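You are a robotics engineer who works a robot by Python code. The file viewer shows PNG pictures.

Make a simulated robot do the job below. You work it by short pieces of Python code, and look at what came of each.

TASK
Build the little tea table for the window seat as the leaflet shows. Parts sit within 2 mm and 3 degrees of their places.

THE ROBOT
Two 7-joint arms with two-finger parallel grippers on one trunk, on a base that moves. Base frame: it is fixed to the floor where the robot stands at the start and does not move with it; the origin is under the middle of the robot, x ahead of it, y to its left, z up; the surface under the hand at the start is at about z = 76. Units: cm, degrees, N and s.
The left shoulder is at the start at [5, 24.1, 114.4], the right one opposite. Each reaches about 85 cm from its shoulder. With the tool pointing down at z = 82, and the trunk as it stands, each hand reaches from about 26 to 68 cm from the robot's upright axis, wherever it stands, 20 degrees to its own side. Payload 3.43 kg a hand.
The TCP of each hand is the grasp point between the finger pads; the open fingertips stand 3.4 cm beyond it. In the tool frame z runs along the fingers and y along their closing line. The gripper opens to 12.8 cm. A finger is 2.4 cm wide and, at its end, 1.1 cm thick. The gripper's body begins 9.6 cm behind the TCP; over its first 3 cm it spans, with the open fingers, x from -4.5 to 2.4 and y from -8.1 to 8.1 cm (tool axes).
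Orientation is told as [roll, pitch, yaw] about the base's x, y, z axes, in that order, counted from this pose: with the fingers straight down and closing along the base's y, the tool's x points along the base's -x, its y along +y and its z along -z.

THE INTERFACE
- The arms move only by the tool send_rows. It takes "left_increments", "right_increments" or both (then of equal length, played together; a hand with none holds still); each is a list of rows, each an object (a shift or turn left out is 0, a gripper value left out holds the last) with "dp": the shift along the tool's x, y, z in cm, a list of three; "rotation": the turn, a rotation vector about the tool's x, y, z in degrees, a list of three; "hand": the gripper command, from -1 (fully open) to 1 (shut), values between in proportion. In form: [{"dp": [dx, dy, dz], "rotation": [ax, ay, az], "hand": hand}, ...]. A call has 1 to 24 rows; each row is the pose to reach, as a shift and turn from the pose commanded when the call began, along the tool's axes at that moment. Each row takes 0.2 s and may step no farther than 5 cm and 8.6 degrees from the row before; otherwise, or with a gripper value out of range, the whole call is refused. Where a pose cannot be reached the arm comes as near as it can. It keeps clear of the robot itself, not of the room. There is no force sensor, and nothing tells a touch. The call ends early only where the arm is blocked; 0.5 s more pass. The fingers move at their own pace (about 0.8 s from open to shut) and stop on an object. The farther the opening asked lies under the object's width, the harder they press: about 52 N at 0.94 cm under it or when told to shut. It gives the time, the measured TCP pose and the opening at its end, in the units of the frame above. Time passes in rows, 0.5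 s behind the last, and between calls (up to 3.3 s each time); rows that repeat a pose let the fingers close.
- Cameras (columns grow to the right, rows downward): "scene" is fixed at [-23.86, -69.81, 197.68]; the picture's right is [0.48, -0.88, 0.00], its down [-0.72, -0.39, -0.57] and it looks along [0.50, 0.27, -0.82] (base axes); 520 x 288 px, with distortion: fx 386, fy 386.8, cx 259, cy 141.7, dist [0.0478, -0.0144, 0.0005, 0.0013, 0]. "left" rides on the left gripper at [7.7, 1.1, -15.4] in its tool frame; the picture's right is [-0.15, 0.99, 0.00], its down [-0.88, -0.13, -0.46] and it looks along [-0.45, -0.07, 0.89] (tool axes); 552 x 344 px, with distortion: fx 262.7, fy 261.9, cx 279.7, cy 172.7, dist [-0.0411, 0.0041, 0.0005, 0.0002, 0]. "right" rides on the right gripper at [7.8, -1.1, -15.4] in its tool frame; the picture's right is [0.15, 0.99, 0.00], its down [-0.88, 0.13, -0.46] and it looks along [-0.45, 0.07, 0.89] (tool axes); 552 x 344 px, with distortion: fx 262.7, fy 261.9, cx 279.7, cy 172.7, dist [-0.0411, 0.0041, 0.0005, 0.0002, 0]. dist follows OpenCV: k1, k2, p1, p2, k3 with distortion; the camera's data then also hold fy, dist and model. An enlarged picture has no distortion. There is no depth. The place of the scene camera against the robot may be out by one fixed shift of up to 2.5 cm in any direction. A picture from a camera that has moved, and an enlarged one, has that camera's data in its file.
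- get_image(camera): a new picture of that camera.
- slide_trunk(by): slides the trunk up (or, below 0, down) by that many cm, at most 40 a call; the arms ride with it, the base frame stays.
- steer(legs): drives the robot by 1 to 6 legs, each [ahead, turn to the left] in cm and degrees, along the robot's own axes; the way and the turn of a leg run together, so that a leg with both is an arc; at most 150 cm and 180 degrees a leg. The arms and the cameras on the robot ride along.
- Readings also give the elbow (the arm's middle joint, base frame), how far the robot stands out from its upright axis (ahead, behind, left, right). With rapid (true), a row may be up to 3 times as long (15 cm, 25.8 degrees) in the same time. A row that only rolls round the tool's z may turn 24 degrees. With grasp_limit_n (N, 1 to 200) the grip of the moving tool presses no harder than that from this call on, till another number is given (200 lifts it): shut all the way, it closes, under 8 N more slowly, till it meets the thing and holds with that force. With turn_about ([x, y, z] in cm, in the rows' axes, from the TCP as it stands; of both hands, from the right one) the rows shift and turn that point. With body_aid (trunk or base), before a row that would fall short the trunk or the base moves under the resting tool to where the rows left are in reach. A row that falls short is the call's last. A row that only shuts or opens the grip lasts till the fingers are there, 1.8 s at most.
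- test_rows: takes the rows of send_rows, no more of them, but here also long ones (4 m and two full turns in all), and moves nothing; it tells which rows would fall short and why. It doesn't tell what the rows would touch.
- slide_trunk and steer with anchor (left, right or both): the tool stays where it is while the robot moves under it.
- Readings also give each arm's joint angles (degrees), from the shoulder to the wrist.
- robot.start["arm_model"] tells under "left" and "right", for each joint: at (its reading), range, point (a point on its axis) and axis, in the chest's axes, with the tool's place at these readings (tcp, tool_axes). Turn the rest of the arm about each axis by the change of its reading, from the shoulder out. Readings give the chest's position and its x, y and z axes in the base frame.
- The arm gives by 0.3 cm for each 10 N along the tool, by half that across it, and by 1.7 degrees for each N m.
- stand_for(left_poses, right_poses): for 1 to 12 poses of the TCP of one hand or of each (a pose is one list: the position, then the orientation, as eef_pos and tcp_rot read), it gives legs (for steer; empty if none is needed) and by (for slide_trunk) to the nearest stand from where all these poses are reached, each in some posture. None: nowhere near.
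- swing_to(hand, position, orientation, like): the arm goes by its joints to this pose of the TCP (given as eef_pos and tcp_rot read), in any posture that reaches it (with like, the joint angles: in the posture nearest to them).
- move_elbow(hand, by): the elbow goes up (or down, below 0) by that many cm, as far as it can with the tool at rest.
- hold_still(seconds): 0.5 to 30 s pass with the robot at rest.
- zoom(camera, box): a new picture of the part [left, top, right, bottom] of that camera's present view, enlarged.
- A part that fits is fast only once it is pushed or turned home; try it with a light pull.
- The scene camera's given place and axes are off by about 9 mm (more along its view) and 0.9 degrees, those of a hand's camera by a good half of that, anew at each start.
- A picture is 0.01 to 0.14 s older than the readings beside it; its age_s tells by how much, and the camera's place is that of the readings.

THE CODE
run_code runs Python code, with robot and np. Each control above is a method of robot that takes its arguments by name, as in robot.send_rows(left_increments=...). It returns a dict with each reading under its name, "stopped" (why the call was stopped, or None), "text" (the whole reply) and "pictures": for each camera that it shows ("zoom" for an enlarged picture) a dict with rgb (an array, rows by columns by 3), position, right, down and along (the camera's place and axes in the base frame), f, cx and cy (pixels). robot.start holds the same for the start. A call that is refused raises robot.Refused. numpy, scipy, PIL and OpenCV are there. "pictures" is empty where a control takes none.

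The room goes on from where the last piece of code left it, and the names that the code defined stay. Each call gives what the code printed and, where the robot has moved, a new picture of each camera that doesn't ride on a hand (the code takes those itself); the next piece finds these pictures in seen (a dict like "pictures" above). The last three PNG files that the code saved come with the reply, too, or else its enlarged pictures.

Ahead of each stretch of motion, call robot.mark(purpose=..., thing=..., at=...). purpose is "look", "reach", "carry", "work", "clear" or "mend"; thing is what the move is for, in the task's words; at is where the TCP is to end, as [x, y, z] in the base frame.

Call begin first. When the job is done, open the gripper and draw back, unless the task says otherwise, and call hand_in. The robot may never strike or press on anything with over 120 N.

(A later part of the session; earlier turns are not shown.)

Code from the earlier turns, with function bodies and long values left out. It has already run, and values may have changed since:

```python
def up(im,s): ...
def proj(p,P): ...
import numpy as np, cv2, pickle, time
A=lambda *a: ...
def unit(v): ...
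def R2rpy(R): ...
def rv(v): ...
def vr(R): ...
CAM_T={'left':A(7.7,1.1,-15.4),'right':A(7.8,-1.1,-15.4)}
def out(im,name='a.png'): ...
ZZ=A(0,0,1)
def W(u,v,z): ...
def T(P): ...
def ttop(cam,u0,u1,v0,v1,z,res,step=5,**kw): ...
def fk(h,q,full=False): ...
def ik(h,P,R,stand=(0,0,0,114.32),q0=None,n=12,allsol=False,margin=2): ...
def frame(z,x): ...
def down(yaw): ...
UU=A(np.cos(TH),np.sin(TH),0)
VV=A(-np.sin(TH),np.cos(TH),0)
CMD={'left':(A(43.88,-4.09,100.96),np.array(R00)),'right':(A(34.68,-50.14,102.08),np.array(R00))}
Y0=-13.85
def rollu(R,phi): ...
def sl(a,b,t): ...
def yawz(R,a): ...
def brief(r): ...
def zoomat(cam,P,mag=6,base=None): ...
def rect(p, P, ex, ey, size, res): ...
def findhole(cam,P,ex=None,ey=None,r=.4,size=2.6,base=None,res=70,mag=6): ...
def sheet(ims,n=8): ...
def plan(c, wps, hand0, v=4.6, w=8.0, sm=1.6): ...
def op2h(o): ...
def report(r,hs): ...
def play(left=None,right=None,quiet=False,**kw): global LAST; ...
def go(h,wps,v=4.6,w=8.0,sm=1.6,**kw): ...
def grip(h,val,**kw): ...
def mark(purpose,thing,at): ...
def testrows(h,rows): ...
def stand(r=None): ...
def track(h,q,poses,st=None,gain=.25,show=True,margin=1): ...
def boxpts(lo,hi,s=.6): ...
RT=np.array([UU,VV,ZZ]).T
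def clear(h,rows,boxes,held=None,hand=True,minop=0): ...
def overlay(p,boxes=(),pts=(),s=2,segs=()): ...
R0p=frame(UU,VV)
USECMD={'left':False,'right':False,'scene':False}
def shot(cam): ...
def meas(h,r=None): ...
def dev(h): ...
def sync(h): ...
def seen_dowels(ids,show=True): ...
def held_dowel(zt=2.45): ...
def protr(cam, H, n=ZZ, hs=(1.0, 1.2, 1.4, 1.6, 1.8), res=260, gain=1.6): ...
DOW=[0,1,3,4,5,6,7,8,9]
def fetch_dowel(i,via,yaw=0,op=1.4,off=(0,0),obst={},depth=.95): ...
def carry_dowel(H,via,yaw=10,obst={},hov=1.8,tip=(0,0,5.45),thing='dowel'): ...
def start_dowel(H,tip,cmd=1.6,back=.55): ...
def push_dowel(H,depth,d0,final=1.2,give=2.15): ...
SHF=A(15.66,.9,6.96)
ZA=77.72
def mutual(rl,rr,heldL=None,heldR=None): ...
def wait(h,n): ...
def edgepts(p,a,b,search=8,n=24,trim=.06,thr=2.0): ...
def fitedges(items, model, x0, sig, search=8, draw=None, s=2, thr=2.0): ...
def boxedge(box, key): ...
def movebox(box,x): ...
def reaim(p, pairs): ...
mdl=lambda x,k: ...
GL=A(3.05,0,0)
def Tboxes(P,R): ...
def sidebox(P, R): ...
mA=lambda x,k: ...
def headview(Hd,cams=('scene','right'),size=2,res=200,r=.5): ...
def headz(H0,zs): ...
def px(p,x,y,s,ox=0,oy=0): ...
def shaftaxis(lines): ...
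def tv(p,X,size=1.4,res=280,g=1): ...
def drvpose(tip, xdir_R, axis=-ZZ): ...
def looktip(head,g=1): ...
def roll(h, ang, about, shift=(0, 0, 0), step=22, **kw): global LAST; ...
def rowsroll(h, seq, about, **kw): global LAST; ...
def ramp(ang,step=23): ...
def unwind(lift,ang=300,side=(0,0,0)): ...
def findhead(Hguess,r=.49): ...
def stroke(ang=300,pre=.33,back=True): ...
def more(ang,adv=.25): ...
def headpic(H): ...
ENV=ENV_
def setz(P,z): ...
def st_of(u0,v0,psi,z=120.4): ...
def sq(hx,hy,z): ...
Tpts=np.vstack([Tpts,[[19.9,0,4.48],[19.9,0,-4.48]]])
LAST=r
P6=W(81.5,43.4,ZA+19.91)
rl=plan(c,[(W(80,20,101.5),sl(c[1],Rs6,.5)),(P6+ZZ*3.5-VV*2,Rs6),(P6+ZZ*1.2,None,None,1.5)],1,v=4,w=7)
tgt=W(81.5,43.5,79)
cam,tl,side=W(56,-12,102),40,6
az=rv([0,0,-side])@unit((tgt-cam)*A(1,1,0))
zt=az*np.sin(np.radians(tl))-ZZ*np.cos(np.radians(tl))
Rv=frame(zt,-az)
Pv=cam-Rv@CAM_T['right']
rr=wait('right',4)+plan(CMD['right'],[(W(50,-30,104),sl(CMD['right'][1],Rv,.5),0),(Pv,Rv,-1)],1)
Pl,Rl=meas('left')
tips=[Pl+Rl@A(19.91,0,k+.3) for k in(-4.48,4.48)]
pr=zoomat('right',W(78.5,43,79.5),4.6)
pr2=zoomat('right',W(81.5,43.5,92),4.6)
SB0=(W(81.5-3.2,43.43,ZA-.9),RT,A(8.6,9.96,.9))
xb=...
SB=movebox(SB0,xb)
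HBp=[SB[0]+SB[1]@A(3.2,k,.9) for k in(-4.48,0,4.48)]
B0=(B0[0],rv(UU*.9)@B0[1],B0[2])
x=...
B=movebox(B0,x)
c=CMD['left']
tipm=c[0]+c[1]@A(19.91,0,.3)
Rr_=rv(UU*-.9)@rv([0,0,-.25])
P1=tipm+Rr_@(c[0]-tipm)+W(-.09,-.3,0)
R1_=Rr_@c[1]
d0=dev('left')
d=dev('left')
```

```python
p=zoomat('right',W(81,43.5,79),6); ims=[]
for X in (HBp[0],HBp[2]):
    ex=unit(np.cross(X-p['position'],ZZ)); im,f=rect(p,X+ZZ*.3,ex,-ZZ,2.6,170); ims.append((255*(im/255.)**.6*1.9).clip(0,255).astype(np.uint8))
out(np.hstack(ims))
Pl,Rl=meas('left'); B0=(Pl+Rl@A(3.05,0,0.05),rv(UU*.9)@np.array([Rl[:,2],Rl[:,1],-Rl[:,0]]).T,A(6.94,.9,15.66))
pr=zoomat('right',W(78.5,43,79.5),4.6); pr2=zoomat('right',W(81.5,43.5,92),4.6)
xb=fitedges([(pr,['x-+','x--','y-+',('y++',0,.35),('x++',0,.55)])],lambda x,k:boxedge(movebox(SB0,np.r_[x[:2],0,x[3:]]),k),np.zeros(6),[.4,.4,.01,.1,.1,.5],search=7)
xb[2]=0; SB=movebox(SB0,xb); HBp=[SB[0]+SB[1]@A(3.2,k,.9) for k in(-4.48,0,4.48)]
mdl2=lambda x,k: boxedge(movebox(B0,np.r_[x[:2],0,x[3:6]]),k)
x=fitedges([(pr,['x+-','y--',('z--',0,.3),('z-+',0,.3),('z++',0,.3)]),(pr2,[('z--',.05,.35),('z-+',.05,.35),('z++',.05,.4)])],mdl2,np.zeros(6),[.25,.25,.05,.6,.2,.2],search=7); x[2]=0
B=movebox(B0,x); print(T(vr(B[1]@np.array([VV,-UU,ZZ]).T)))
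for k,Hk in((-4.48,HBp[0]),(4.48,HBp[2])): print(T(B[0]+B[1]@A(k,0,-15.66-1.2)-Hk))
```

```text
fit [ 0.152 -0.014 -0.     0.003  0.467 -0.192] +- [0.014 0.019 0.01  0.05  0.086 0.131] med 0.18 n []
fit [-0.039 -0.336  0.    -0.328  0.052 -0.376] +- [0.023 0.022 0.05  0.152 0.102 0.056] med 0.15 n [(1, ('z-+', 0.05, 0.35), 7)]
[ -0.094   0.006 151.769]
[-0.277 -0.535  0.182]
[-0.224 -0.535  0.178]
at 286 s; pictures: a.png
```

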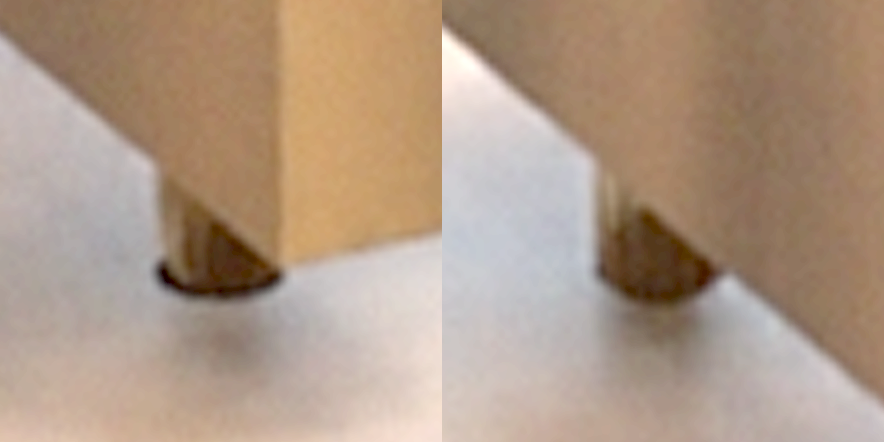

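```python
def tipsview():
    p=zoomat('right',W(81,43.5,79),6); ims=[]
    for X in (HBp[0],HBp[2]):
        ex=unit(np.cross(X-p['position'],ZZ)); im,f=rect(p,X+ZZ*.3,ex,-ZZ,2.6,150); ims.append((255*(im/255.)**.6*1.9).clip(0,255).astype(np.uint8))
    return np.hstack(ims)
c=CMD['left']; mark('mend','shelf board onto second side',c[0])
go('left',[(c[0]+ZZ*.55,None,None,.4),(c[0]+ZZ*.5+W(-.07,-.15,0),None,None,.2)],sm=.8); d=dev('left'); print('give',d[2]-d0[2])
out(tipsview())
```

```text
left T [81.26 43.13 97.88] err(uvz) [-0.08 -0.14  0.25] rot [ 0.2 -0.4  0.2] open 1.77 q [34, 40, -12, 51, -50, -94, 94]
left dev [-0.02 -0.15  0.19] [ 0.33 -0.28  0.1 ]
give 0.3237735469250538
at 287 s; pictures: scene, a.png
```

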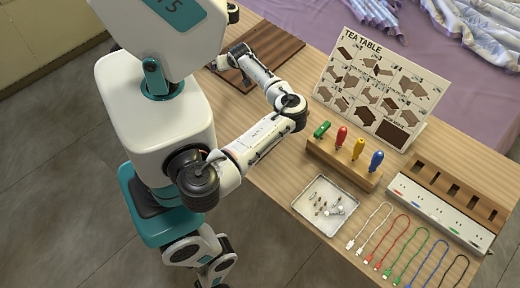

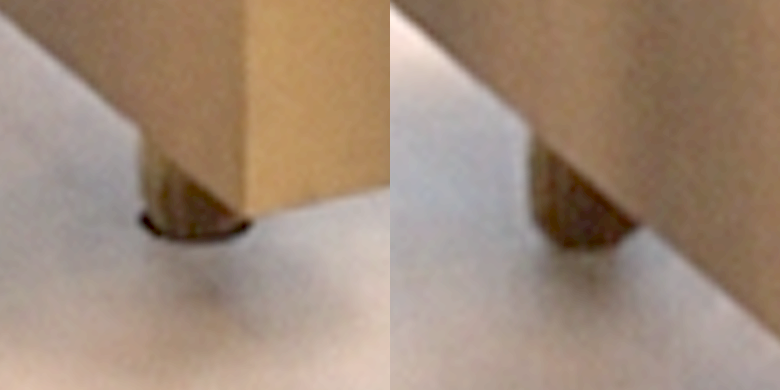

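```python
pr=zoomat('right',W(78.5,43,79.5),4.6); pr2=zoomat('right',W(81.5,43.5,90),4.6); p6=zoomat('right',W(81,43.5,79),6)
xb=fitedges([(pr,['x-+','x--','y-+',('y++',0,.35),('x++',0,.55),'z--','z+-','z-+'])],lambda x,k:boxedge(movebox(SB0,x),k),xb,[.4,.4,.3,.1,.1,.5],search=7)
SB=movebox(SB0,xb); HBp=[SB[0]+SB[1]@A(3.2,k,.9) for k in(-4.48,0,4.48)]; nB=SB[1][:,2]
Pl,Rl=meas('left'); B0=(Pl+Rl@A(3.05,0,0.05),rv(UU*.6)@np.array([Rl[:,2],Rl[:,1],-Rl[:,0]]).T,A(6.94,.9,15.66))
def shelf_at(x,h):
    b=movebox(B0,np.r_[x[:2],0,x[2:5]]); g=(b[0]+b[1]@A(0,0,-16.86)-HBp[1])@nB; return (b[0]+ZZ*(h-g),b[1],b[2])
x=fitedges([(p6,['x+-','y--',('z--',0,.2),('z-+',0,.2),('z++',0,.15)]),(pr2,[('z--',.05,.35),('z-+',.05,.35),('z++',.05,.4)])],lambda x,k:boxedge(shelf_at(x,0),k),np.zeros(5),[1,1,1,1,1],search=9)
B=shelf_at(x,0); ims=[]
for k,Hk in((-4.48,HBp[0]),(4.48,HBp[2])):
    tp=B[0]+B[1]@A(k,0,-16.86); print(T(tp-Hk))
    s=9; q=proj(p6,Hk)[0]; x0,y0=int(q[0]-25),int(q[1]-20); im=up((255*(p6['rgb'][y0:y0+50,x0:x0+50]/255.)**.6*1.9).clip(0,255).astype(np.uint8),s); im2=im.copy()
    th=np.linspace(0,2*np.pi,40)[:,None]; ring=np.cos(th)*UU+np.sin(th)*VV
    for C,r_,col in((Hk,.4,(0,255,0)),(tp,.21,(255,0,0)),(tp+ZZ*.3,.4,(255,0,0))):
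        for a in (proj(p6,C+ring*r_)-A(x0,y0)+.5)*s: cv2.circle(im2,(int(a[0]),int(a[1])),1,col,-1)
    ims+=[im[::-1,::-1],im2[::-1,::-1]]
out(np.hstack(ims))
```

```text
fit [ 0.395  0.409 -0.08   0.162  0.146 -0.206] +- [0.013 0.03  0.014 0.047 0.061 0.041] med 0.11 n []
fit [0.409 0.48  0.221 0.083 0.062] +- [0.019 0.017 0.117 0.088 0.042] med 0.14 n []
[-0.084 -0.135 -0.007]
[-0.103 -0.135  0.007]
at 287 s; pictures: a.png
```

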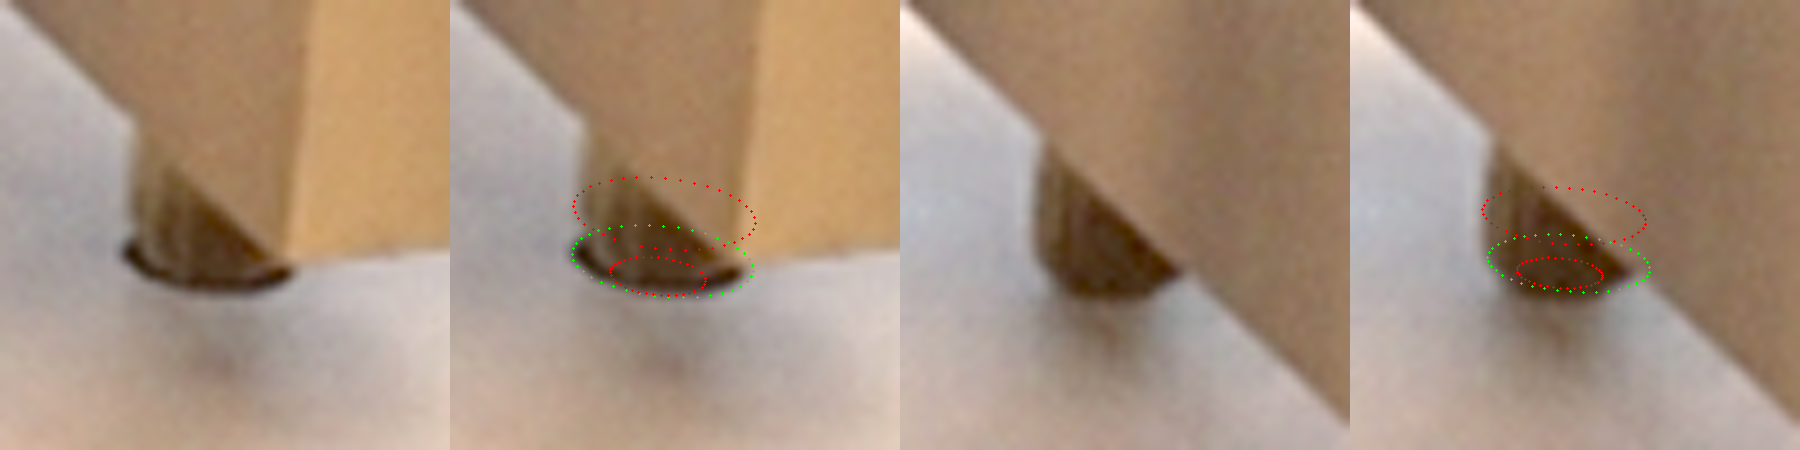

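```python
c=CMD['left']; P1=c[0]+W(.15,.29,0)
go('left',[(c[0]+ZZ*.5,None,None,.5),(P1+ZZ*.5,None,None,.25),(P1-ZZ*.35,None,None,.3)],sm=.8); d=dev('left'); print('give',d[2]-d0[2])
out(tipsview())
```

```text
left T [81.57 43.5  97.5 ] err(uvz) [ 0.08 -0.05  0.22] rot [0.  0.1 0.1] open 1.77 q [35, 39, -12, 49, -50, -92, 94]
left dev [ 0.08 -0.02  0.2 ] [-0.04  0.11  0.15]
give 0.33237209590282646
at 288 s; pictures: scene, a.png
```

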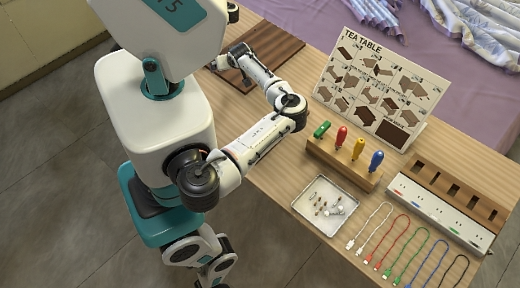

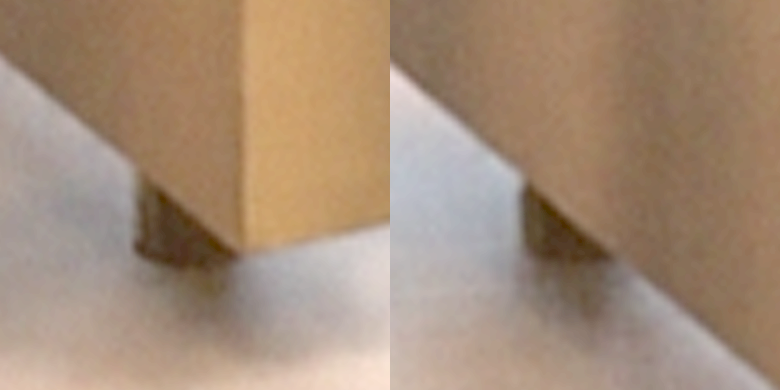

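```python
c=CMD['left']; mark('work','shelf board onto second side',c[0]-ZZ*.85)
go('left',[(c[0]-ZZ*1.6,None,None,.35)],sm=1); d=dev('left'); print('give',d[2]-d0[2])
out(np.clip(up(zoomat('right',W(81,43.5,79),6)['rgb'],2)[::-1,::-1]*1.6,0,255).astype(np.uint8))
```

```text
left T [81.54 43.42 96.98] err(uvz) [ 0.05 -0.13  1.3 ] rot [ 0.3  0.  -0. ] open 1.77 q [36, 39, -12, 46, -51, -92, 96]
left dev [ 0.07 -0.11  1.26] [0.35 0.03 0.07]
give 1.3973106139567761
at 289 s; pictures: scene, a.png
```

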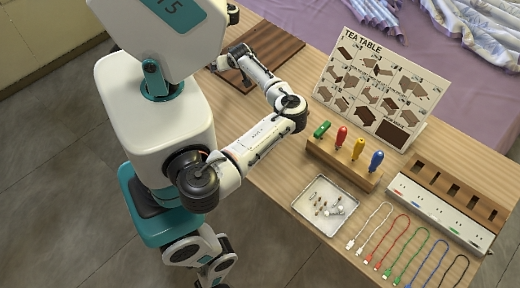

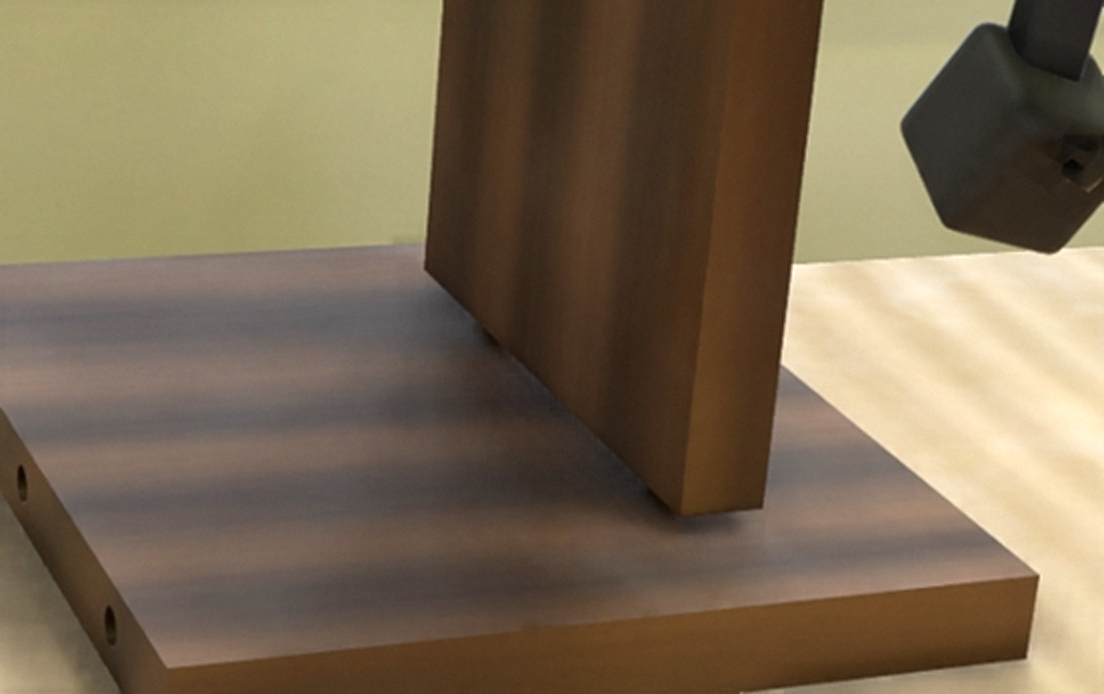

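```python
def gapfit():
    pr=zoomat('right',W(78.5,43,79.5),4.6); p6=zoomat('right',W(81,43.5,80),6)
    global xb,SB
    xb=fitedges([(pr,['x-+','x--','y-+',('y++',0,.35),('x++',0,.55),'z--','z+-','z-+'])],lambda x,k:boxedge(movebox(SB0,x),k),xb,[.4,.4,.3,.5,.5,.5],search=9)
    SB=movebox(SB0,xb); Hm=SB[0]+SB[1]@A(3.2,0,.9); Rr=np.array([SB[1][:,1],-SB[1][:,0],SB[1][:,2]]).T
    f=lambda x:(Hm+rv(W(x[1],x[2],0))@Rr[:,2]*15.66+Rr[:,2]*x[0],rv(W(x[1],x[2],0))@Rr,A(6.94,.9,15.66))
    return fitedges([(p6,['x+-','y--',('z--',0,.15),('z-+',0,.15),('z++',0,.1)])],lambda x,k:boxedge(f(x),k),[.4,0,0],[.5,1,1],search=9)
gapfit()
c=CMD['left']; mark('work','shelf board with both sides',c[0]+ZZ*3.4)
go('left',[(c[0]+ZZ*1.4,None,None,.6),(c[0]+ZZ*3.0,None,None,.5)],sm=1); dev('left')
out(np.clip(up(zoomat('right',W(80,43.5,80),4.6)['rgb'],2)[::-1,::-1]*1.6,0,255).astype(np.uint8))
```

```text
fit [ 0.353  0.329 -0.088  0.102  0.036 -0.224] +- [0.013 0.03  0.014 0.047 0.061 0.041] med 0.04 n []
fit [ 0.479  0.018 -0.112] +- [0.011 0.108 0.16 ] med 0.15 n []
left T [81.62 43.55 98.81] err(uvz) [0.13 0.   0.13] rot [-0.5 -0.1  0. ] open 1.77 q [35, 40, -11, 52, -50, -94, 92]
left dev [ 0.07 -0.    0.01] [-0.4  -0.05  0.08]
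at 291 s; pictures: scene, a.png
```

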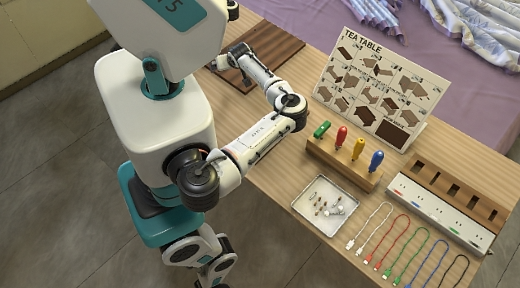

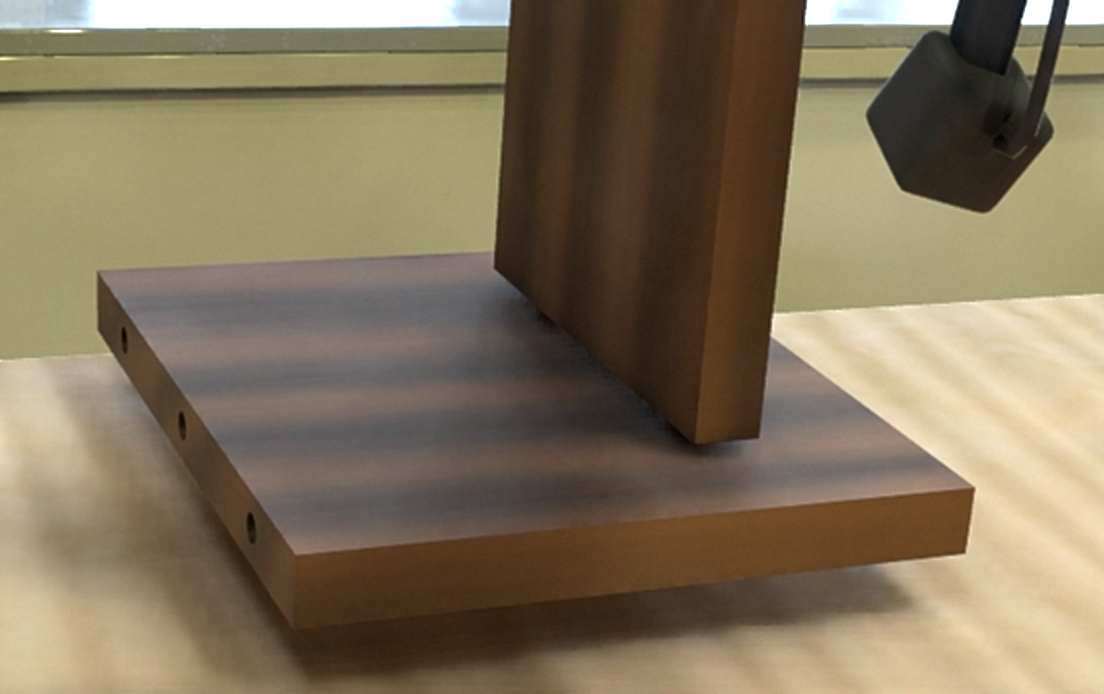

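```python
Upts=np.vstack([Tpts,boxpts([18.7,-5.4,-9.96],[21.1,11.8,9.96],1.0)])
c=CMD['left']
wl=[(c[0]+ZZ*3.5,None,None,2),(W(78,34,103),yawz(rollu(R0p,-70),72)),(W(73,20,104),yawz(rollu(R0p,-10),45)),(W(69,8,104),yawz(rollu(R0p,50),22)),(W(67,0,102),yawz(rollu(R0p,90),5))]
rl=plan(c,wl,1,v=3.5,w=7); print(len(rl),clear('left',rl,ENV,Upts)); 
c=CMD['right']; rr=plan(c,[(W(52,-22,104),sl(c[1],down(Y0-10),.5),1),(W(42,-50,110),down(Y0-10))],-1)
print(len(rr),mutual(rl,rr,Upts),testrows('right',rr),testrows('left',rl))
track('left',LAST['left_joint angles'],rl[5::6]+[rl[-1]]);
Rm=rv([0,0,30.6]); print(T(W(4.3,-12.55,0)+Rm@(rl[-1][0]-W(17.27,-13.63,0))),T(W(4.3,-12.55,0)+Rm@(rr[-1][0]-W(17.27,-13.63,0))))
```

```text
32 {'table': (2.11, 0), 'top': (3.47, 5), 'sideB': (0.36, 0)}
14 (np.float64(16.3), 0) every row is in reach left hand would fall short: row 8, 9, 10, 11, 12, 13, 14, 15, 16 (row 8: the arm would meet the other arm; short by 2.9 cm and 13.0 degrees; another posture of the arm reaches the last pose; with body_aid the robot looks for a place from which the rows are in reach)
[ 78  35 103] [  15   45  -10   92  -45 -102   63] elb [ 12  46 -21] 
[ 75  26 104] [   4   50  -18  115  -47 -106   27] elb [  8  48 -20] 
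[ 72  17 104] [   2   52  -28  130  -49 -106  -13] elb [  7  48 -20] 
[ 69   9 104] [   3   52  -39  138  -53 -103  -53] elb [  8  48 -20] 
[ 67   2 102] [  5  51 -51 140 -58 -95 -90] elb [  8  47 -21] 
[ 67   0 102] [  5  50 -53 140 -57 -93 -98] elb [  8  47 -21] 
[ 40.166  24.497 102.   ] [ 44.1   -31.267 110.   ]
at 291 s; pictures: scene
```

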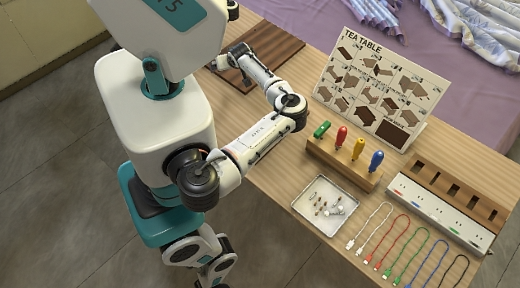

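```python
c=CMD['left']; ENV.pop('sideB',None)
wl=[(c[0]+ZZ*3.5,None,None,2),(W(79,34,103),yawz(rollu(R0p,-70),70)),(W(76,20,104),yawz(rollu(R0p,-10),42)),(W(74,9,104),yawz(rollu(R0p,50),18)),(W(73,1,101),yawz(rollu(R0p,90),0))]
rl=plan(c,wl,1,v=3.5,w=7); print(clear('left',rl,ENV,Upts))
mark('carry','shelf board with both sides',W(51,-8,90.4))
play(left=wait('left',4)+rl[:10],right=rr,quiet=True); t=testrows('left',rl[10:]); print(t); assert 'every' in t
play(left=rl[10:]); dev('left')
r=robot.steer(legs=[[-12.9,30.6]]); LAST=r; brief(r); sync('left'); sync('right'); print(T(A(*stand()[:2],0)),stand()[2]-Y0,T(CMD['left'][0]),T(CMD['right'][0]))
```

```text
{'table': (2.12, 0), 'top': (3.51, 5)}
every row is in reach
left T [ 73.12   0.91 101.29] err(uvz) [ 0.12 -0.09  0.29] rot [0.4 0.3 0.1] open 1.77 q [21, 63, -61, 134, -44, -86, -84]
left dev [ 0.07 -0.13  0.25] [0.36 0.36 0.1 ]
{'stopped': None, 'time_s': 302.4, 'left_eef_pos': [50.63, 16.49, 101.02], 'left_tcp_rot': [172.4, 90.0, 8.9], 'left_opening': 1.77, 'left_joint angles': [20.4, 63.2, -61.2, 133.6, -45.1, -85.4, -83.3], 'left_elbow': [15.85, 36.7, 106.13], 'right_eef_pos': [35.56, -41.09, 110.13], 'right_tcp_rot': [0.0, 0.1, 6.7], 'right_opening': 0.0, 'right_joint angles': [113.5, 61.6, -89.7, 121.1, 110.7, -101.8, 51.4], 'right_elbow': [18.33, -64.9, 126.8], 'trunk travel left (down, up)': [-37.4, 2.7], 'robot x, y, heading': [1.35, -13.26, -3.6], 'chest position': [1.59, -13.25, 120.24]}
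[  4.716 -12.484   0.   ] 10.249361705215666 [ 45.286  28.135 101.097] [ 44.333 -31.411 110.086]
at 302 s; pictures: scene
```

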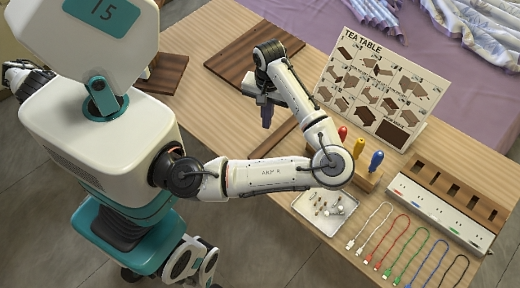

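```python
mark('carry','shelf board with both sides',W(51,-7,90.5))
r=robot.slide_trunk(by=2.5); LAST=r; sync('left'); sync('right'); print(r['chest position'])
Rs7=yawz(rollu(R0p,90),-10)@rv([0,0,0]); P7=W(51,-7,90.5)
c=CMD['left']; rl=plan(c,[(W(50,8,97),sl(c[1],Rs7,.6)),(P7+ZZ*3,Rs7),(P7+ZZ*.8,None,None,1.2)],1,v=4)
print(len(rl),clear('left',rl,ENV,Upts),testrows('left',rl),mutual(rl,wait('right',1),Upts))
play(left=rl); d0=dev('left')
Pl,Rl=meas('left')
def sideBbox(P,R,gap=0): return (P+R@A(18.71+.9+gap,3.2,0),np.array([-R[:,2],R[:,1],R[:,0]]).T,A(9.96,8.6,.9))
A0=sideBbox(Pl,Rl,.35); print(np.linalg.det(A0[1]))
ps=zoomat('scene',A0[0],4); psb=zoomat('scene',P7-ZZ*10,4)
out(sheet([overlay(ps,[A0],s=1.6),overlay(psb,[sidebox(Pl,Rl)],s=1.6)],2))
```

```text
[1.6, -13.28, 122.77]
13 {'table': (0.91, 12), 'rail': (0.95, 12), 'top': (6.68, 9)} every row is in reach (np.float64(9.1), 9)
left T [51.01 -6.97 91.42] err(uvz) [0.01 0.03 0.12] rot [ 0.  -0.3  0. ] open 1.77 q [26, 23, -83, 102, -66, -60, -82]
left dev [ 0.03 -0.06  0.03] [ 0.03 -0.29  0.07]
1.0000040899999996
at 307 s; pictures: scene, a.png
```

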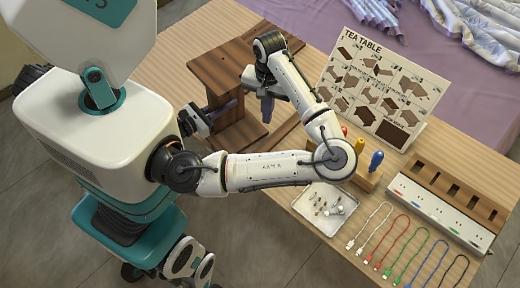

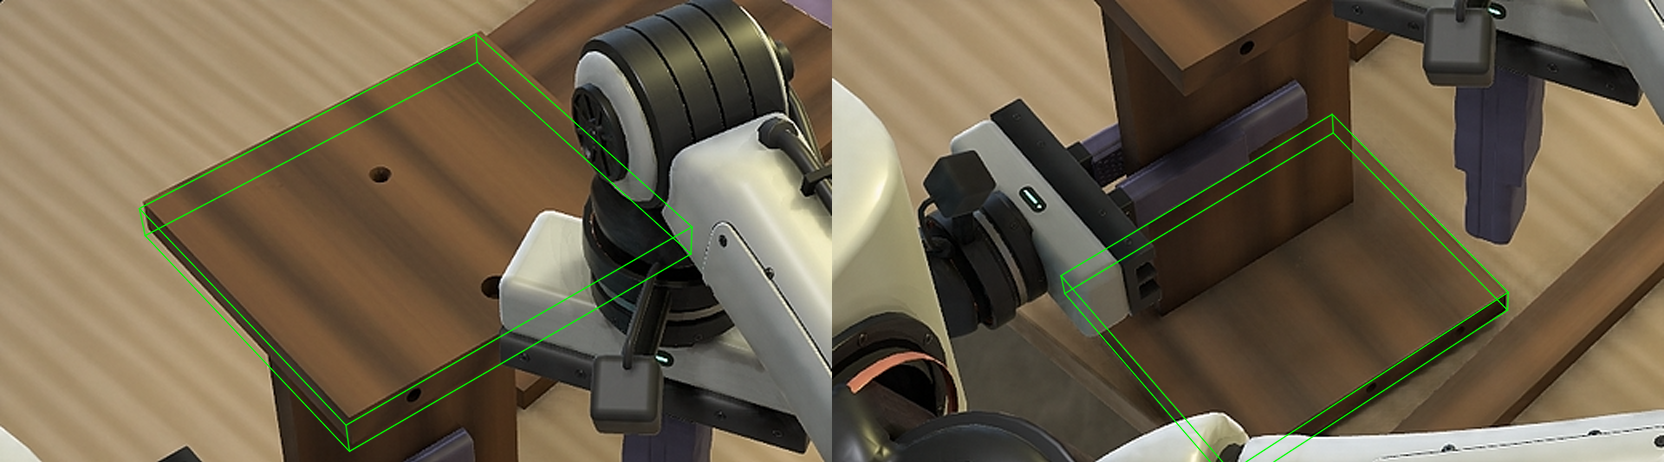

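```python
c=CMD['left']; rl=plan(c,[(c[0]-ZZ*.4,c[1]@rv([0,0,0]) if False else rv(-c[1][:,1]*-.7)@c[1],None,.4),(setz(c[0],90.2),None,None,.4)],1,sm=1); print(T(rl[-1][1][:,0]))
Ct=W(51.05,-7,111.35); Pt=Ct+ZZ*3.4; Rt=down(Y0+20); c=CMD['right']
rr=plan(c,[(W(46,-28,118),Rt),(Pt+ZZ*3,None),(Pt+ZZ*1.2,None,None,1.2)],1)
print(clear('right',rr,dict(ENV,B=A0)),testrows('right',rr))
assert T(rl[-1][1][:,0])[0]<0
mark('reach','second side',Pt); play(left=rl,right=rr); dev('left'); d0=dev('right')
hs=findhole('scene',setz(Ct,111.35),r=.54,size=2.6); print(T(hs['P']),hs['r'],hs['e'])
```

```text
[-0.012  0.002  1.   ]
{'B': (0.35, 8)} every row is in reach
left T [51.17 -6.9  90.29] err(uvz) [0.17 0.1  0.09] rot [0.  0.2 0. ] open 1.77 q [26, 22, -84, 100, -68, -59, -80]
right T [ 51.08  -6.89 116.03] err(uvz) [0.03 0.11 0.08] rot [ 0.2  0.1 -0. ] open 0.0 q [112, 13, -90, 79, 111, -99, 57]
left dev [0.1  0.09 0.13] [0.01 0.18 0.02]
right dev [0.11 0.02 0.17] [ 0.16  0.05 -0.04]
[ 51.163  -7.    111.35 ] 0.5227465214597888 0.8022640947858797
at 310 s; pictures: scene, 1074_zoom.png
```

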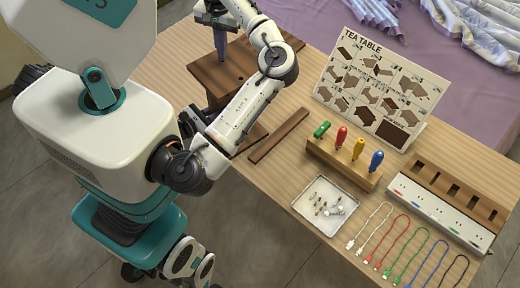

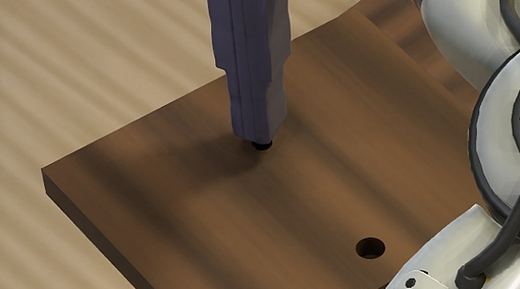

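```python
mark('work','second side',setz(Pt,114.3))
go('right',[(setz(Pt,114.4),None,None,.7),(setz(Pt,112.4),None,None,.45)],sm=1,quiet=True); d=dev('right'); print('tip z',112.4+d[2]-3.4,'give',d[2]-d0[2])
go('right',[(setz(Pt,111.7),None,None,.4)],sm=1,quiet=True); d=dev('right'); print('tip z',111.7+d[2]-3.4,'give',d[2]-d0[2]); dev('left')
P,R=CMD['left']; out(up(shot('left')['rgb'],1.3))
```

```text
right dev [ 0.03 -0.2   2.03] [ 0.36 -0.44 -0.12]
tip z 111.02957376443797 give 1.8623326502354303
right dev [ 0.01 -0.09  2.7 ] [ 0.33 -0.47 -0.14]
tip z 110.99626775265466 give 2.529026638452123
left dev [0.09 0.09 0.13] [-0.07  0.06  0.02]
at 312 s; pictures: scene, a.png
```

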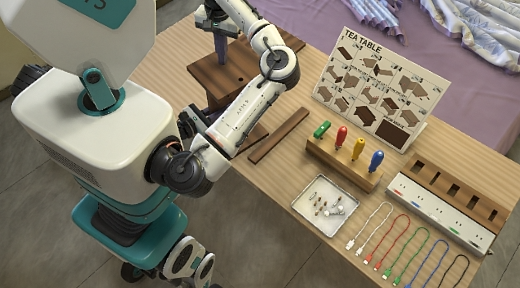

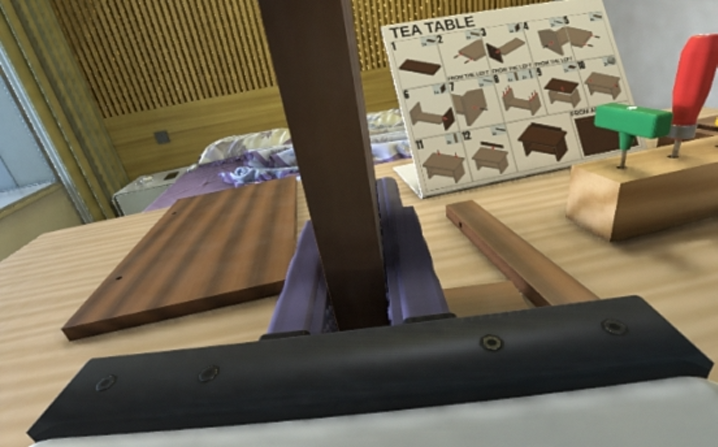

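```python
USECMD['right']=True
def Uboxes(P,R): return {'sh':(P+R@GL,R,SHF),'A':sidebox(P,R),'B':sideBbox(P,R)}
UB=Uboxes(*CMD['left'])
S0h=W(51.7,-59.8,76.5); S0t=W(48.1,-56.3,76.5); es=unit(S0t-S0h); Rk=down(np.degrees(np.arctan2(es[1],es[0]))); Pk=S0h+es*3.2
c=CMD['right']
rr=plan(c,[(setz(Pt,115),None,None,1.5),(setz(Pt,118),None,None,2.5),(W(50,-30,116),down(Y0+60),op2h(1.6)),(W(49,-52,97),down(Y0+120)),(Pk+ZZ*11,Rk),(Pk+ZZ*7.6,None,None,2.5)],1)
print(len(rr),clear('right',rr[4:],dict(ENV,**UB)),testrows('right',rr))
mark('reach','screw',Pk+ZZ*3); play(right=rr); dev('right')
out(ttop('right',45,55,-62.5,-52.5,76.5,90,step=1,boxw=92,boxh=57),'b.png')
sh=seen_dowels(DOW,False)
```

```text
21 {'table': (4.72, 16), 'drivers': (5.7, 16), 'tray': (3.47, 16), 'sh': (5.46, 0), 'B': (2.71, 2)} every row is in reach
right T [ 49.43 -57.56  84.2 ] err(uvz) [0.02 0.01 0.1 ] rot [0.1 0.  0.2] open 1.63 q [75, 85, -102, 94, 87, -64, -116]
right dev [0.04 0.13 0.07] [0.08 0.04 0.19]
ok [1, 8] shift [-0.111 -0.255 -0.089] res 0.021
at 317 s; pictures: scene, b.png
```

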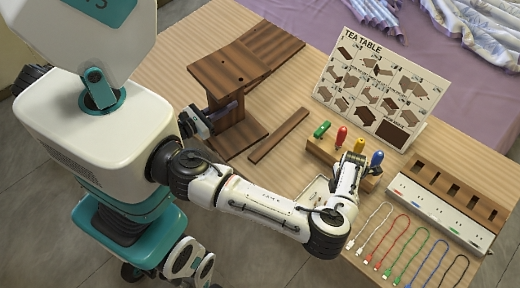

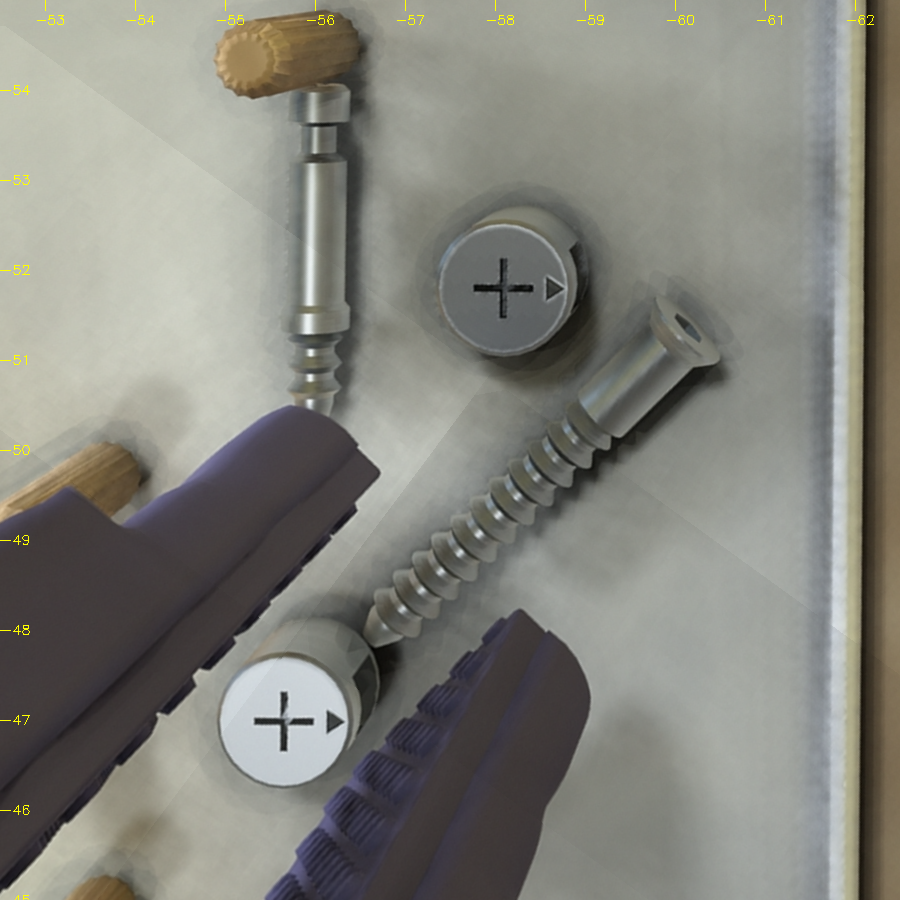

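```python
S0h=W(51.34,-60.12,0); es=unit(W(-3.43,3.49,0)); Rk=down(np.degrees(np.arctan2(es[1],es[0]))); Pk=S0h+es*3.12+ZZ*79.58
go('right',[(Pk+ZZ*2.2,Rk,op2h(1.2),1),(Pk,None,None,.8)],sm=.8); a=zoomat('right',Pk-ZZ*3,4)['rgb']
Pk=Pk-es*.6; go('right',[(Pk,None,None,.3)],sm=.8,quiet=True); grip('right',1); dev('right')
out(up(np.hstack([a,zoomat('right',Pk-ZZ*3,4)['rgb']]),1.4))
```

```text
right T [ 49.24 -58.05  79.73] err(uvz) [ 0.08 -0.16  0.15] rot [ 0.4 -0.2  0.1] open 1.17 q [70, 82, -105, 89, 88, -55, -116]
right T [ 49.57 -58.38  79.74] err(uvz) [-0.01 -0.06  0.16] rot [ 0.1 -0.   0. ] open 0.5 q [70, 81, -104, 88, 88, -56, -117]
right dev [-0.    0.02  0.21] [ 0.12  0.02 -0.04]
at 320 s; pictures: scene, a.png
```

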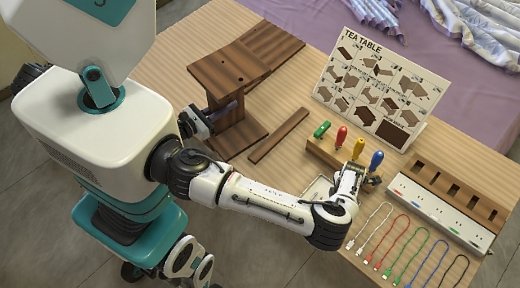

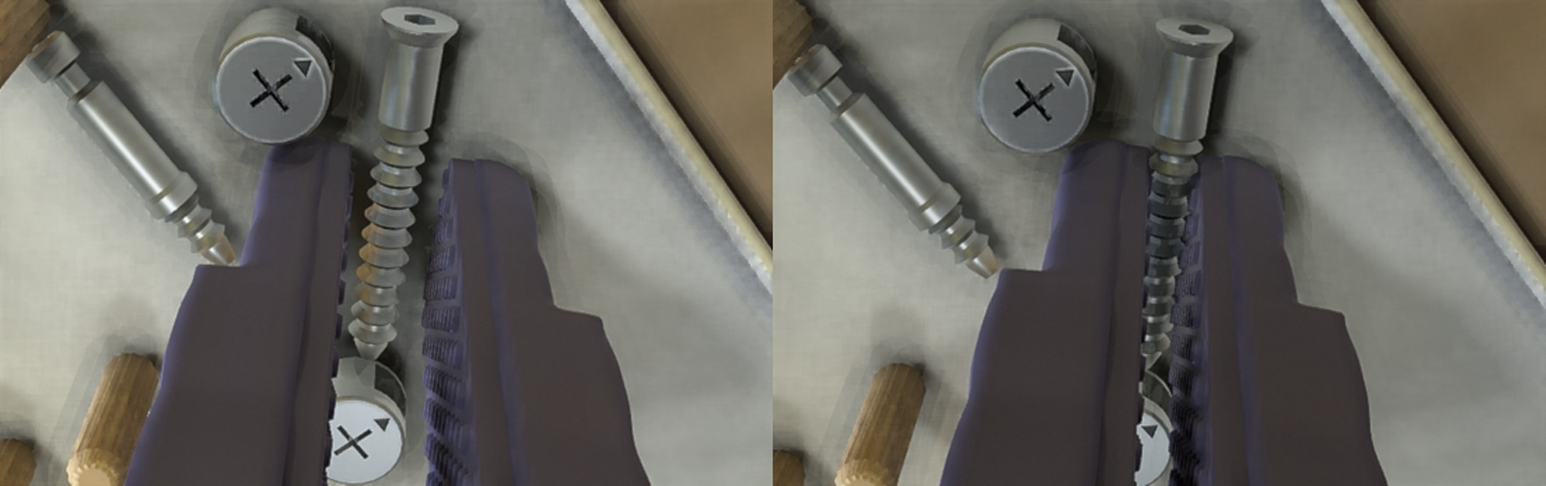

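```python
Hs7=W(51.15,-7.0,110.9); dz=rv([0,0,80])@UU; Ri=frame(dz,ZZ)@rv([0,-2,0]); tipS=A(-2.05,.03,3.24); Pe=Hs7-Ri@tipS
c=CMD['right']; screwpts=boxpts([-2.05,-.5,2.6],[3,.5,3.5],.5)
rr=plan(c,[(c[0]+ZZ*5,None,None,2),(W(49,-52,97),sl(c[1],Ri,.2)),(W(49,-36,112),sl(c[1],Ri,.6)),(Pe-dz*12+ZZ*2.5,sl(c[1],Ri,.97)),(Pe-dz*3+ZZ*1.0,Ri),(Pe+ZZ*.8-dz*2.2,None,None,1)],1)
print(len(rr),clear('right',rr[3:],dict(ENV,**UB),screwpts),testrows('right',rr+[(Pe-ZZ*.7,Ri,1)]),clear('right',[(Pe-ZZ*.65,Ri,1)],UB))
track('right',LAST['right_joint angles'],rr[4::5]+[rr[-1]]);
```

```text
24 {'table': (7.52, 0), 'tray': (6.27, 0), 'sh': (2.95, 20), 'B': (0.97, 20)} right hand would fall short: row 8, 9, 10, 11, 12, 13 (row 8: joint 7 at its end (1 is at the shoulder); short by 2.8 cm and 10.0 degrees; another posture of the arm reaches the last pose; with body_aid the robot looks for a place from which the rows are in reach) {'sh': (2.17, 0), 'B': (0.37, 0)}
[ 49 -55  91] [  77   95  -95  108   85  -62 -121] elb [  4 -55   0] 
[ 49 -45 104] [  85  111  -88  130   96  -48 -146] elb [ -4 -54   1] 
[ 49 -34 113] [ 127  114 -119  135  109  -43 -171] elb [ -3 -53  -7] ERR 5.1
[ 49 -23 115] [ 169  146 -146  130  104  -68 -171] elb [  2 -42 -25] ERR 26.7
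[ 50 -12 114] [ 169  146 -146  130  102  -54 -171] elb [  2 -42 -25] ERR 35.5
at 320 s; pictures: scene
```

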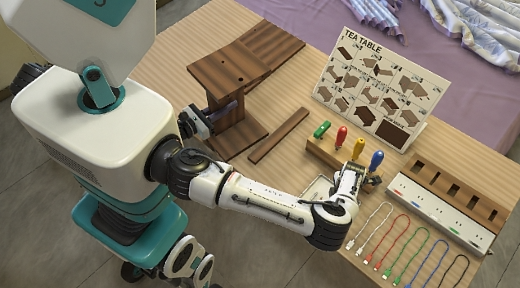

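```python
Rk2=down(Y0+42)
rr=plan(c,[(c[0]+ZZ*5,None,None,2),(W(50,-52,94),down(Y0+60)),(W(50,-46,101),sl(Rk2,Ri,.2)),(W(49,-36,112),sl(Rk2,Ri,.6)),(Pe-dz*12+ZZ*2.5,sl(Rk2,Ri,.97)),(Pe-dz*3+ZZ*1.0,Ri),(Pe+ZZ*.8-dz*2.2,None,None,1)],1)
t=testrows('right',rr+[(Pe-ZZ*.7,Ri,1)]); print(len(rr),clear('right',rr[3:],dict(ENV,**UB),screwpts),t); assert 'every' in t
mark('carry','screw',Pe-ZZ*.6); play(right=rr); dev('right')
A0=sideBbox(*CMD['left']); A0=(setz(A0[0],110.0),A0[1],A0[2])
ps=zoomat('scene',A0[0],4); pr=zoomat('right',Hs7,2)
out(sheet([overlay(ps,[A0],s=1.6),overlay(pr,[A0],s=1.6)],2))
```

```text
37 {'table': (5.74, 0), 'drivers': (6.56, 3), 'tray': (4.49, 0), 'sh': (2.95, 33), 'B': (0.97, 33)} right hand would fall short: row 15, 16, 17, 18, 19 (row 15: joint 7 at its end (1 is at the shoulder); short by 0.8 cm and 73.0 degrees; another posture of the arm reaches the last pose; with body_aid the robot looks for a place from which the rows are in reach)
Traceback (most recent call last):
  File "code101", line 4, in <module>
    t=testrows('right',rr+[(Pe-ZZ*.7,Ri,1)]); print(len(rr),clear('right',rr[3:],dict(ENV,**UB),screwpts),t); assert 'every' in t
                                                                                                                     ^^^^^^^^^^^^
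AssertionError
at 320 s; pictures: scene
```

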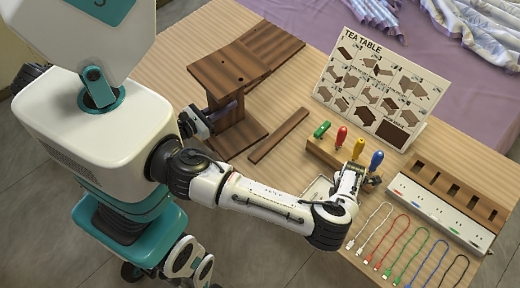

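```python
best=None
for y1,um,ymid in[(42,56,100),(60,56,100),(75,56,110),(20,54,95),(90,56,100),(42,58,120)]:
    Rk2=down(Y0+y1); Rmid=frame(rv([0,0,ymid])@UU,ZZ)
    wr=[(c[0]+ZZ*5,None,None,2),(W(52,-52,96),down(Y0+min(135,y1+25))),(W(um-1,-44,104),sl(Rk2,Rmid,.25)),(W(um,-34,113),sl(Rk2,Rmid,.65)),(Pe-dz*12+ZZ*2.5+UU*(um-52),sl(Rmid,Ri,.4)),(Pe-dz*3+ZZ*1.0,Ri),(Pe+ZZ*.8-dz*2.2,None,None,1)]
    rr=plan(c,wr,1); t=testrows('right',rr+[(Pe-ZZ*.7,Ri,1)]); res=track('right',LAST['right_joint angles'],rr[3::4]+[rr[-1]],show=False)
    print(y1,um,ymid,len(rr),t[:110],np.round(res[-1][0]),'minq6',round(min(abs(a[0][5]) for a in res)),clear('right',rr[3:],dict(ENV,**UB),screwpts))
    if 'every' in t and (best is None or len(rr)<len(best)): best=rr
```

```text
42 56 100 36 right hand would fall short: row 14, 15, 16, 17, 18, 19 (row 14: joint 5, 6 at its end (1 is at the shoulder); [ 45.  66. -55. 122. 148. -20. 104.] minq6 20 {'table': (6.04, 0), 'drivers': (6.1, 2), 'tray': (4.79, 0), 'sh': (2.95, 32), 'B': (0.97, 32)}
60 56 100 36 right hand would fall short: row 11, 12, 13, 15, 16, 17, 18, 19 (row 11: joint 5, 6 at its end (1 is at the sh [ 45.  65. -54. 122. 147. -21. 105.] minq6 20 {'table': (6.25, 0), 'drivers': (6.22, 2), 'tray': (5.0, 0), 'sh': (2.95, 32), 'B': (0.97, 32)}
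75 56 110 35 right hand would fall short: row 10, 11, 12, 13, 14, 15, 16, 17, 18 (row 10: joint 3, 6 at its end (1 is at th [ 47.  66. -57. 122. 150. -20. 102.] minq6 20 {'table': (6.82, 0), 'drivers': (6.4, 1), 'tray': (5.57, 0), 'sh': (2.95, 31), 'B': (0.97, 31)}
20 54 95 37 right hand would fall short: row 15, 16, 17, 18, 19 (row 15: joint 5, 6 at its end (1 is at the shoulder); sho [ 48.  66. -58. 122. 152. -20. 101.] minq6 20 {'table': (5.81, 0), 'drivers': (6.04, 3), 'tray': (4.56, 0), 'sh': (2.95, 33), 'B': (0.97, 33)}
90 56 100 35 right hand would fall short: row 9, 10, 11, 12, 13, 14, 15, 16, 17, 18 (row 9: joint 3, 6 at its end (1 is at  [ 45.  66. -55. 122. 148. -20. 104.] minq6 20 {'table': (7.76, 0), 'drivers': (6.66, 1), 'tray': (6.51, 0), 'sh': (2.95, 31), 'B': (0.97, 31)}
42 58 120 36 right hand would fall short: row 11, 12, 13, 14, 15, 16, 17, 18, 19 (row 11: joint 3, 6 at its end (1 is at th [ 47.  66. -57. 122. 150. -20. 102.] minq6 20 {'table': (6.05, 0), 'drivers': (6.1, 2), 'tray': (4.8, 0), 'sh': (2.95, 32), 'B': (0.97, 32)}
at 320 s; pictures: scene
```

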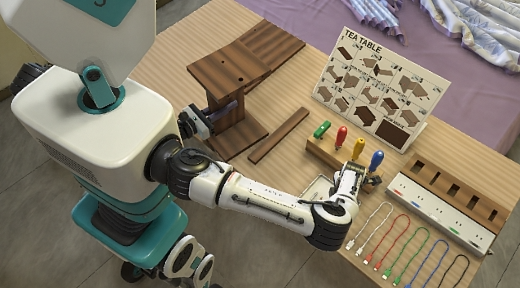

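```python
def swingrows(h,q0,q1,hand,n=20):
    s_=stand(); Rb=rv([0,0,s_[2]]); o=A(s_[0],s_[1],s_[3]); rows=[]
    for t in np.linspace(0,1,n): p,R=fk(h,A(q0)+(A(q1)-A(q0))*t); rows.append((o+Rb@p,Rb@R,hand))
    return rows
def swing(h,P,R,like):
    global LAST
    r=robot.swing_to(hand=h,position=[float(a) for a in P],orientation=[float(a) for a in R2rpy(R)],like=[float(a) for a in like]); LAST=r; CMD[h]=(A(P),R)
    if r['stopped']: print('STOPPED',r['stopped'])
    report(r,[h]); return r
Pl_=W(49,-55,96); Rl_=down(Y0+110)
q0=track('right',LAST['right_joint angles'],[(Pl_,Rl_)])[-1][0]
Psw=Pe-dz*14+ZZ*3.5; q1=ik('right',Psw,Ri,stand(),q0=[40,70,-45,122,150,-30,100],n=1); print(q1)
rows=swingrows('right',q0,q1,1); print([np.round(T(x[0])).astype(int).tolist() for x in rows[::3]],clear('right',rows,dict(ENV,**UB),screwpts))
track('right',q1,[(Pe,Ri)]);
```

```text
[ 49 -55  96] [ 84  90 -90 105  88 -84 -85] elb [  7 -55   0] 
[-10.914  78.338   6.348 122.489 162.    -39.467  95.835]
[[49, -55, 96], [49, -47, 97], [49, -39, 99], [48, -32, 102], [47, -27, 106], [47, -24, 111], [48, -24, 115]] {'B': (2.13, 17)}
[ 51 -10 113] [ 38  58 -46 120 127 -23 121] elb [ 17 -49 -13]
at 320 s; pictures: none, as the robot has not moved
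```

```python
Psw=Pe-dz*21+ZZ*4+UU*3; Rsw=rv([0,0,-5])@Ri
res=track('right',[45,66,-55,122,148,-20,104],[(Pe,Ri),(Psw,Rsw)]); q1=res[-1][0]
rows=swingrows('right',q0,q1,1); cl=clear('right',rows,dict(ENV,**UB),screwpts); print([np.round(T(x[0])).astype(int).tolist() for x in rows[::3]],cl)
assert all(v[0]>5 for v in cl.values())
mark('carry','screw',Pe-ZZ*.6)
go('right',[(c[0]+ZZ*5,None,None,2),(Pl_,Rl_)],quiet=True)
swing('right',Psw,Rsw,q1); dev('right')
rr=plan(CMD['right'],[(Pe-dz*10+ZZ*2,Ri),(Pe-dz*3.5+ZZ*1.0,Ri),(Pe+ZZ*.8-dz*2.5,None,None,1)],1); t=testrows('right',rr+[(Pe-ZZ*.7,Ri,1)]); print(t)
```

```text
[ 51 -10 113] [ 47  61 -58 120 142 -18 108] elb [ 18 -50 -10] 
[ 50 -31 117] [-28  71  30 117 155 -50 103] elb [  2 -54  -9] 
[[49, -55, 96], [50, -47, 97], [50, -39, 99], [49, -33, 102], [49, -29, 106], [49, -28, 111], [50, -30, 116]] {'B': (5.32, 15)}
Traceback (most recent call last):
  File "code104", line 8, in <module>
    swing('right',Psw,Rsw,q1); dev('right')
    ~~~~~^^^^^^^^^^^^^^^^^^^^
  File "code103", line 8, in swing
    r=robot.swing_to(hand=h,position=[float(a) for a in P],orientation=[float(a) for a in R2rpy(R)],like=[float(a) for a in like]); LAST=r; CMD[h]=(A(P),R)
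Refused: it found no way there; nothing moved
at 323 s; pictures: scene
```

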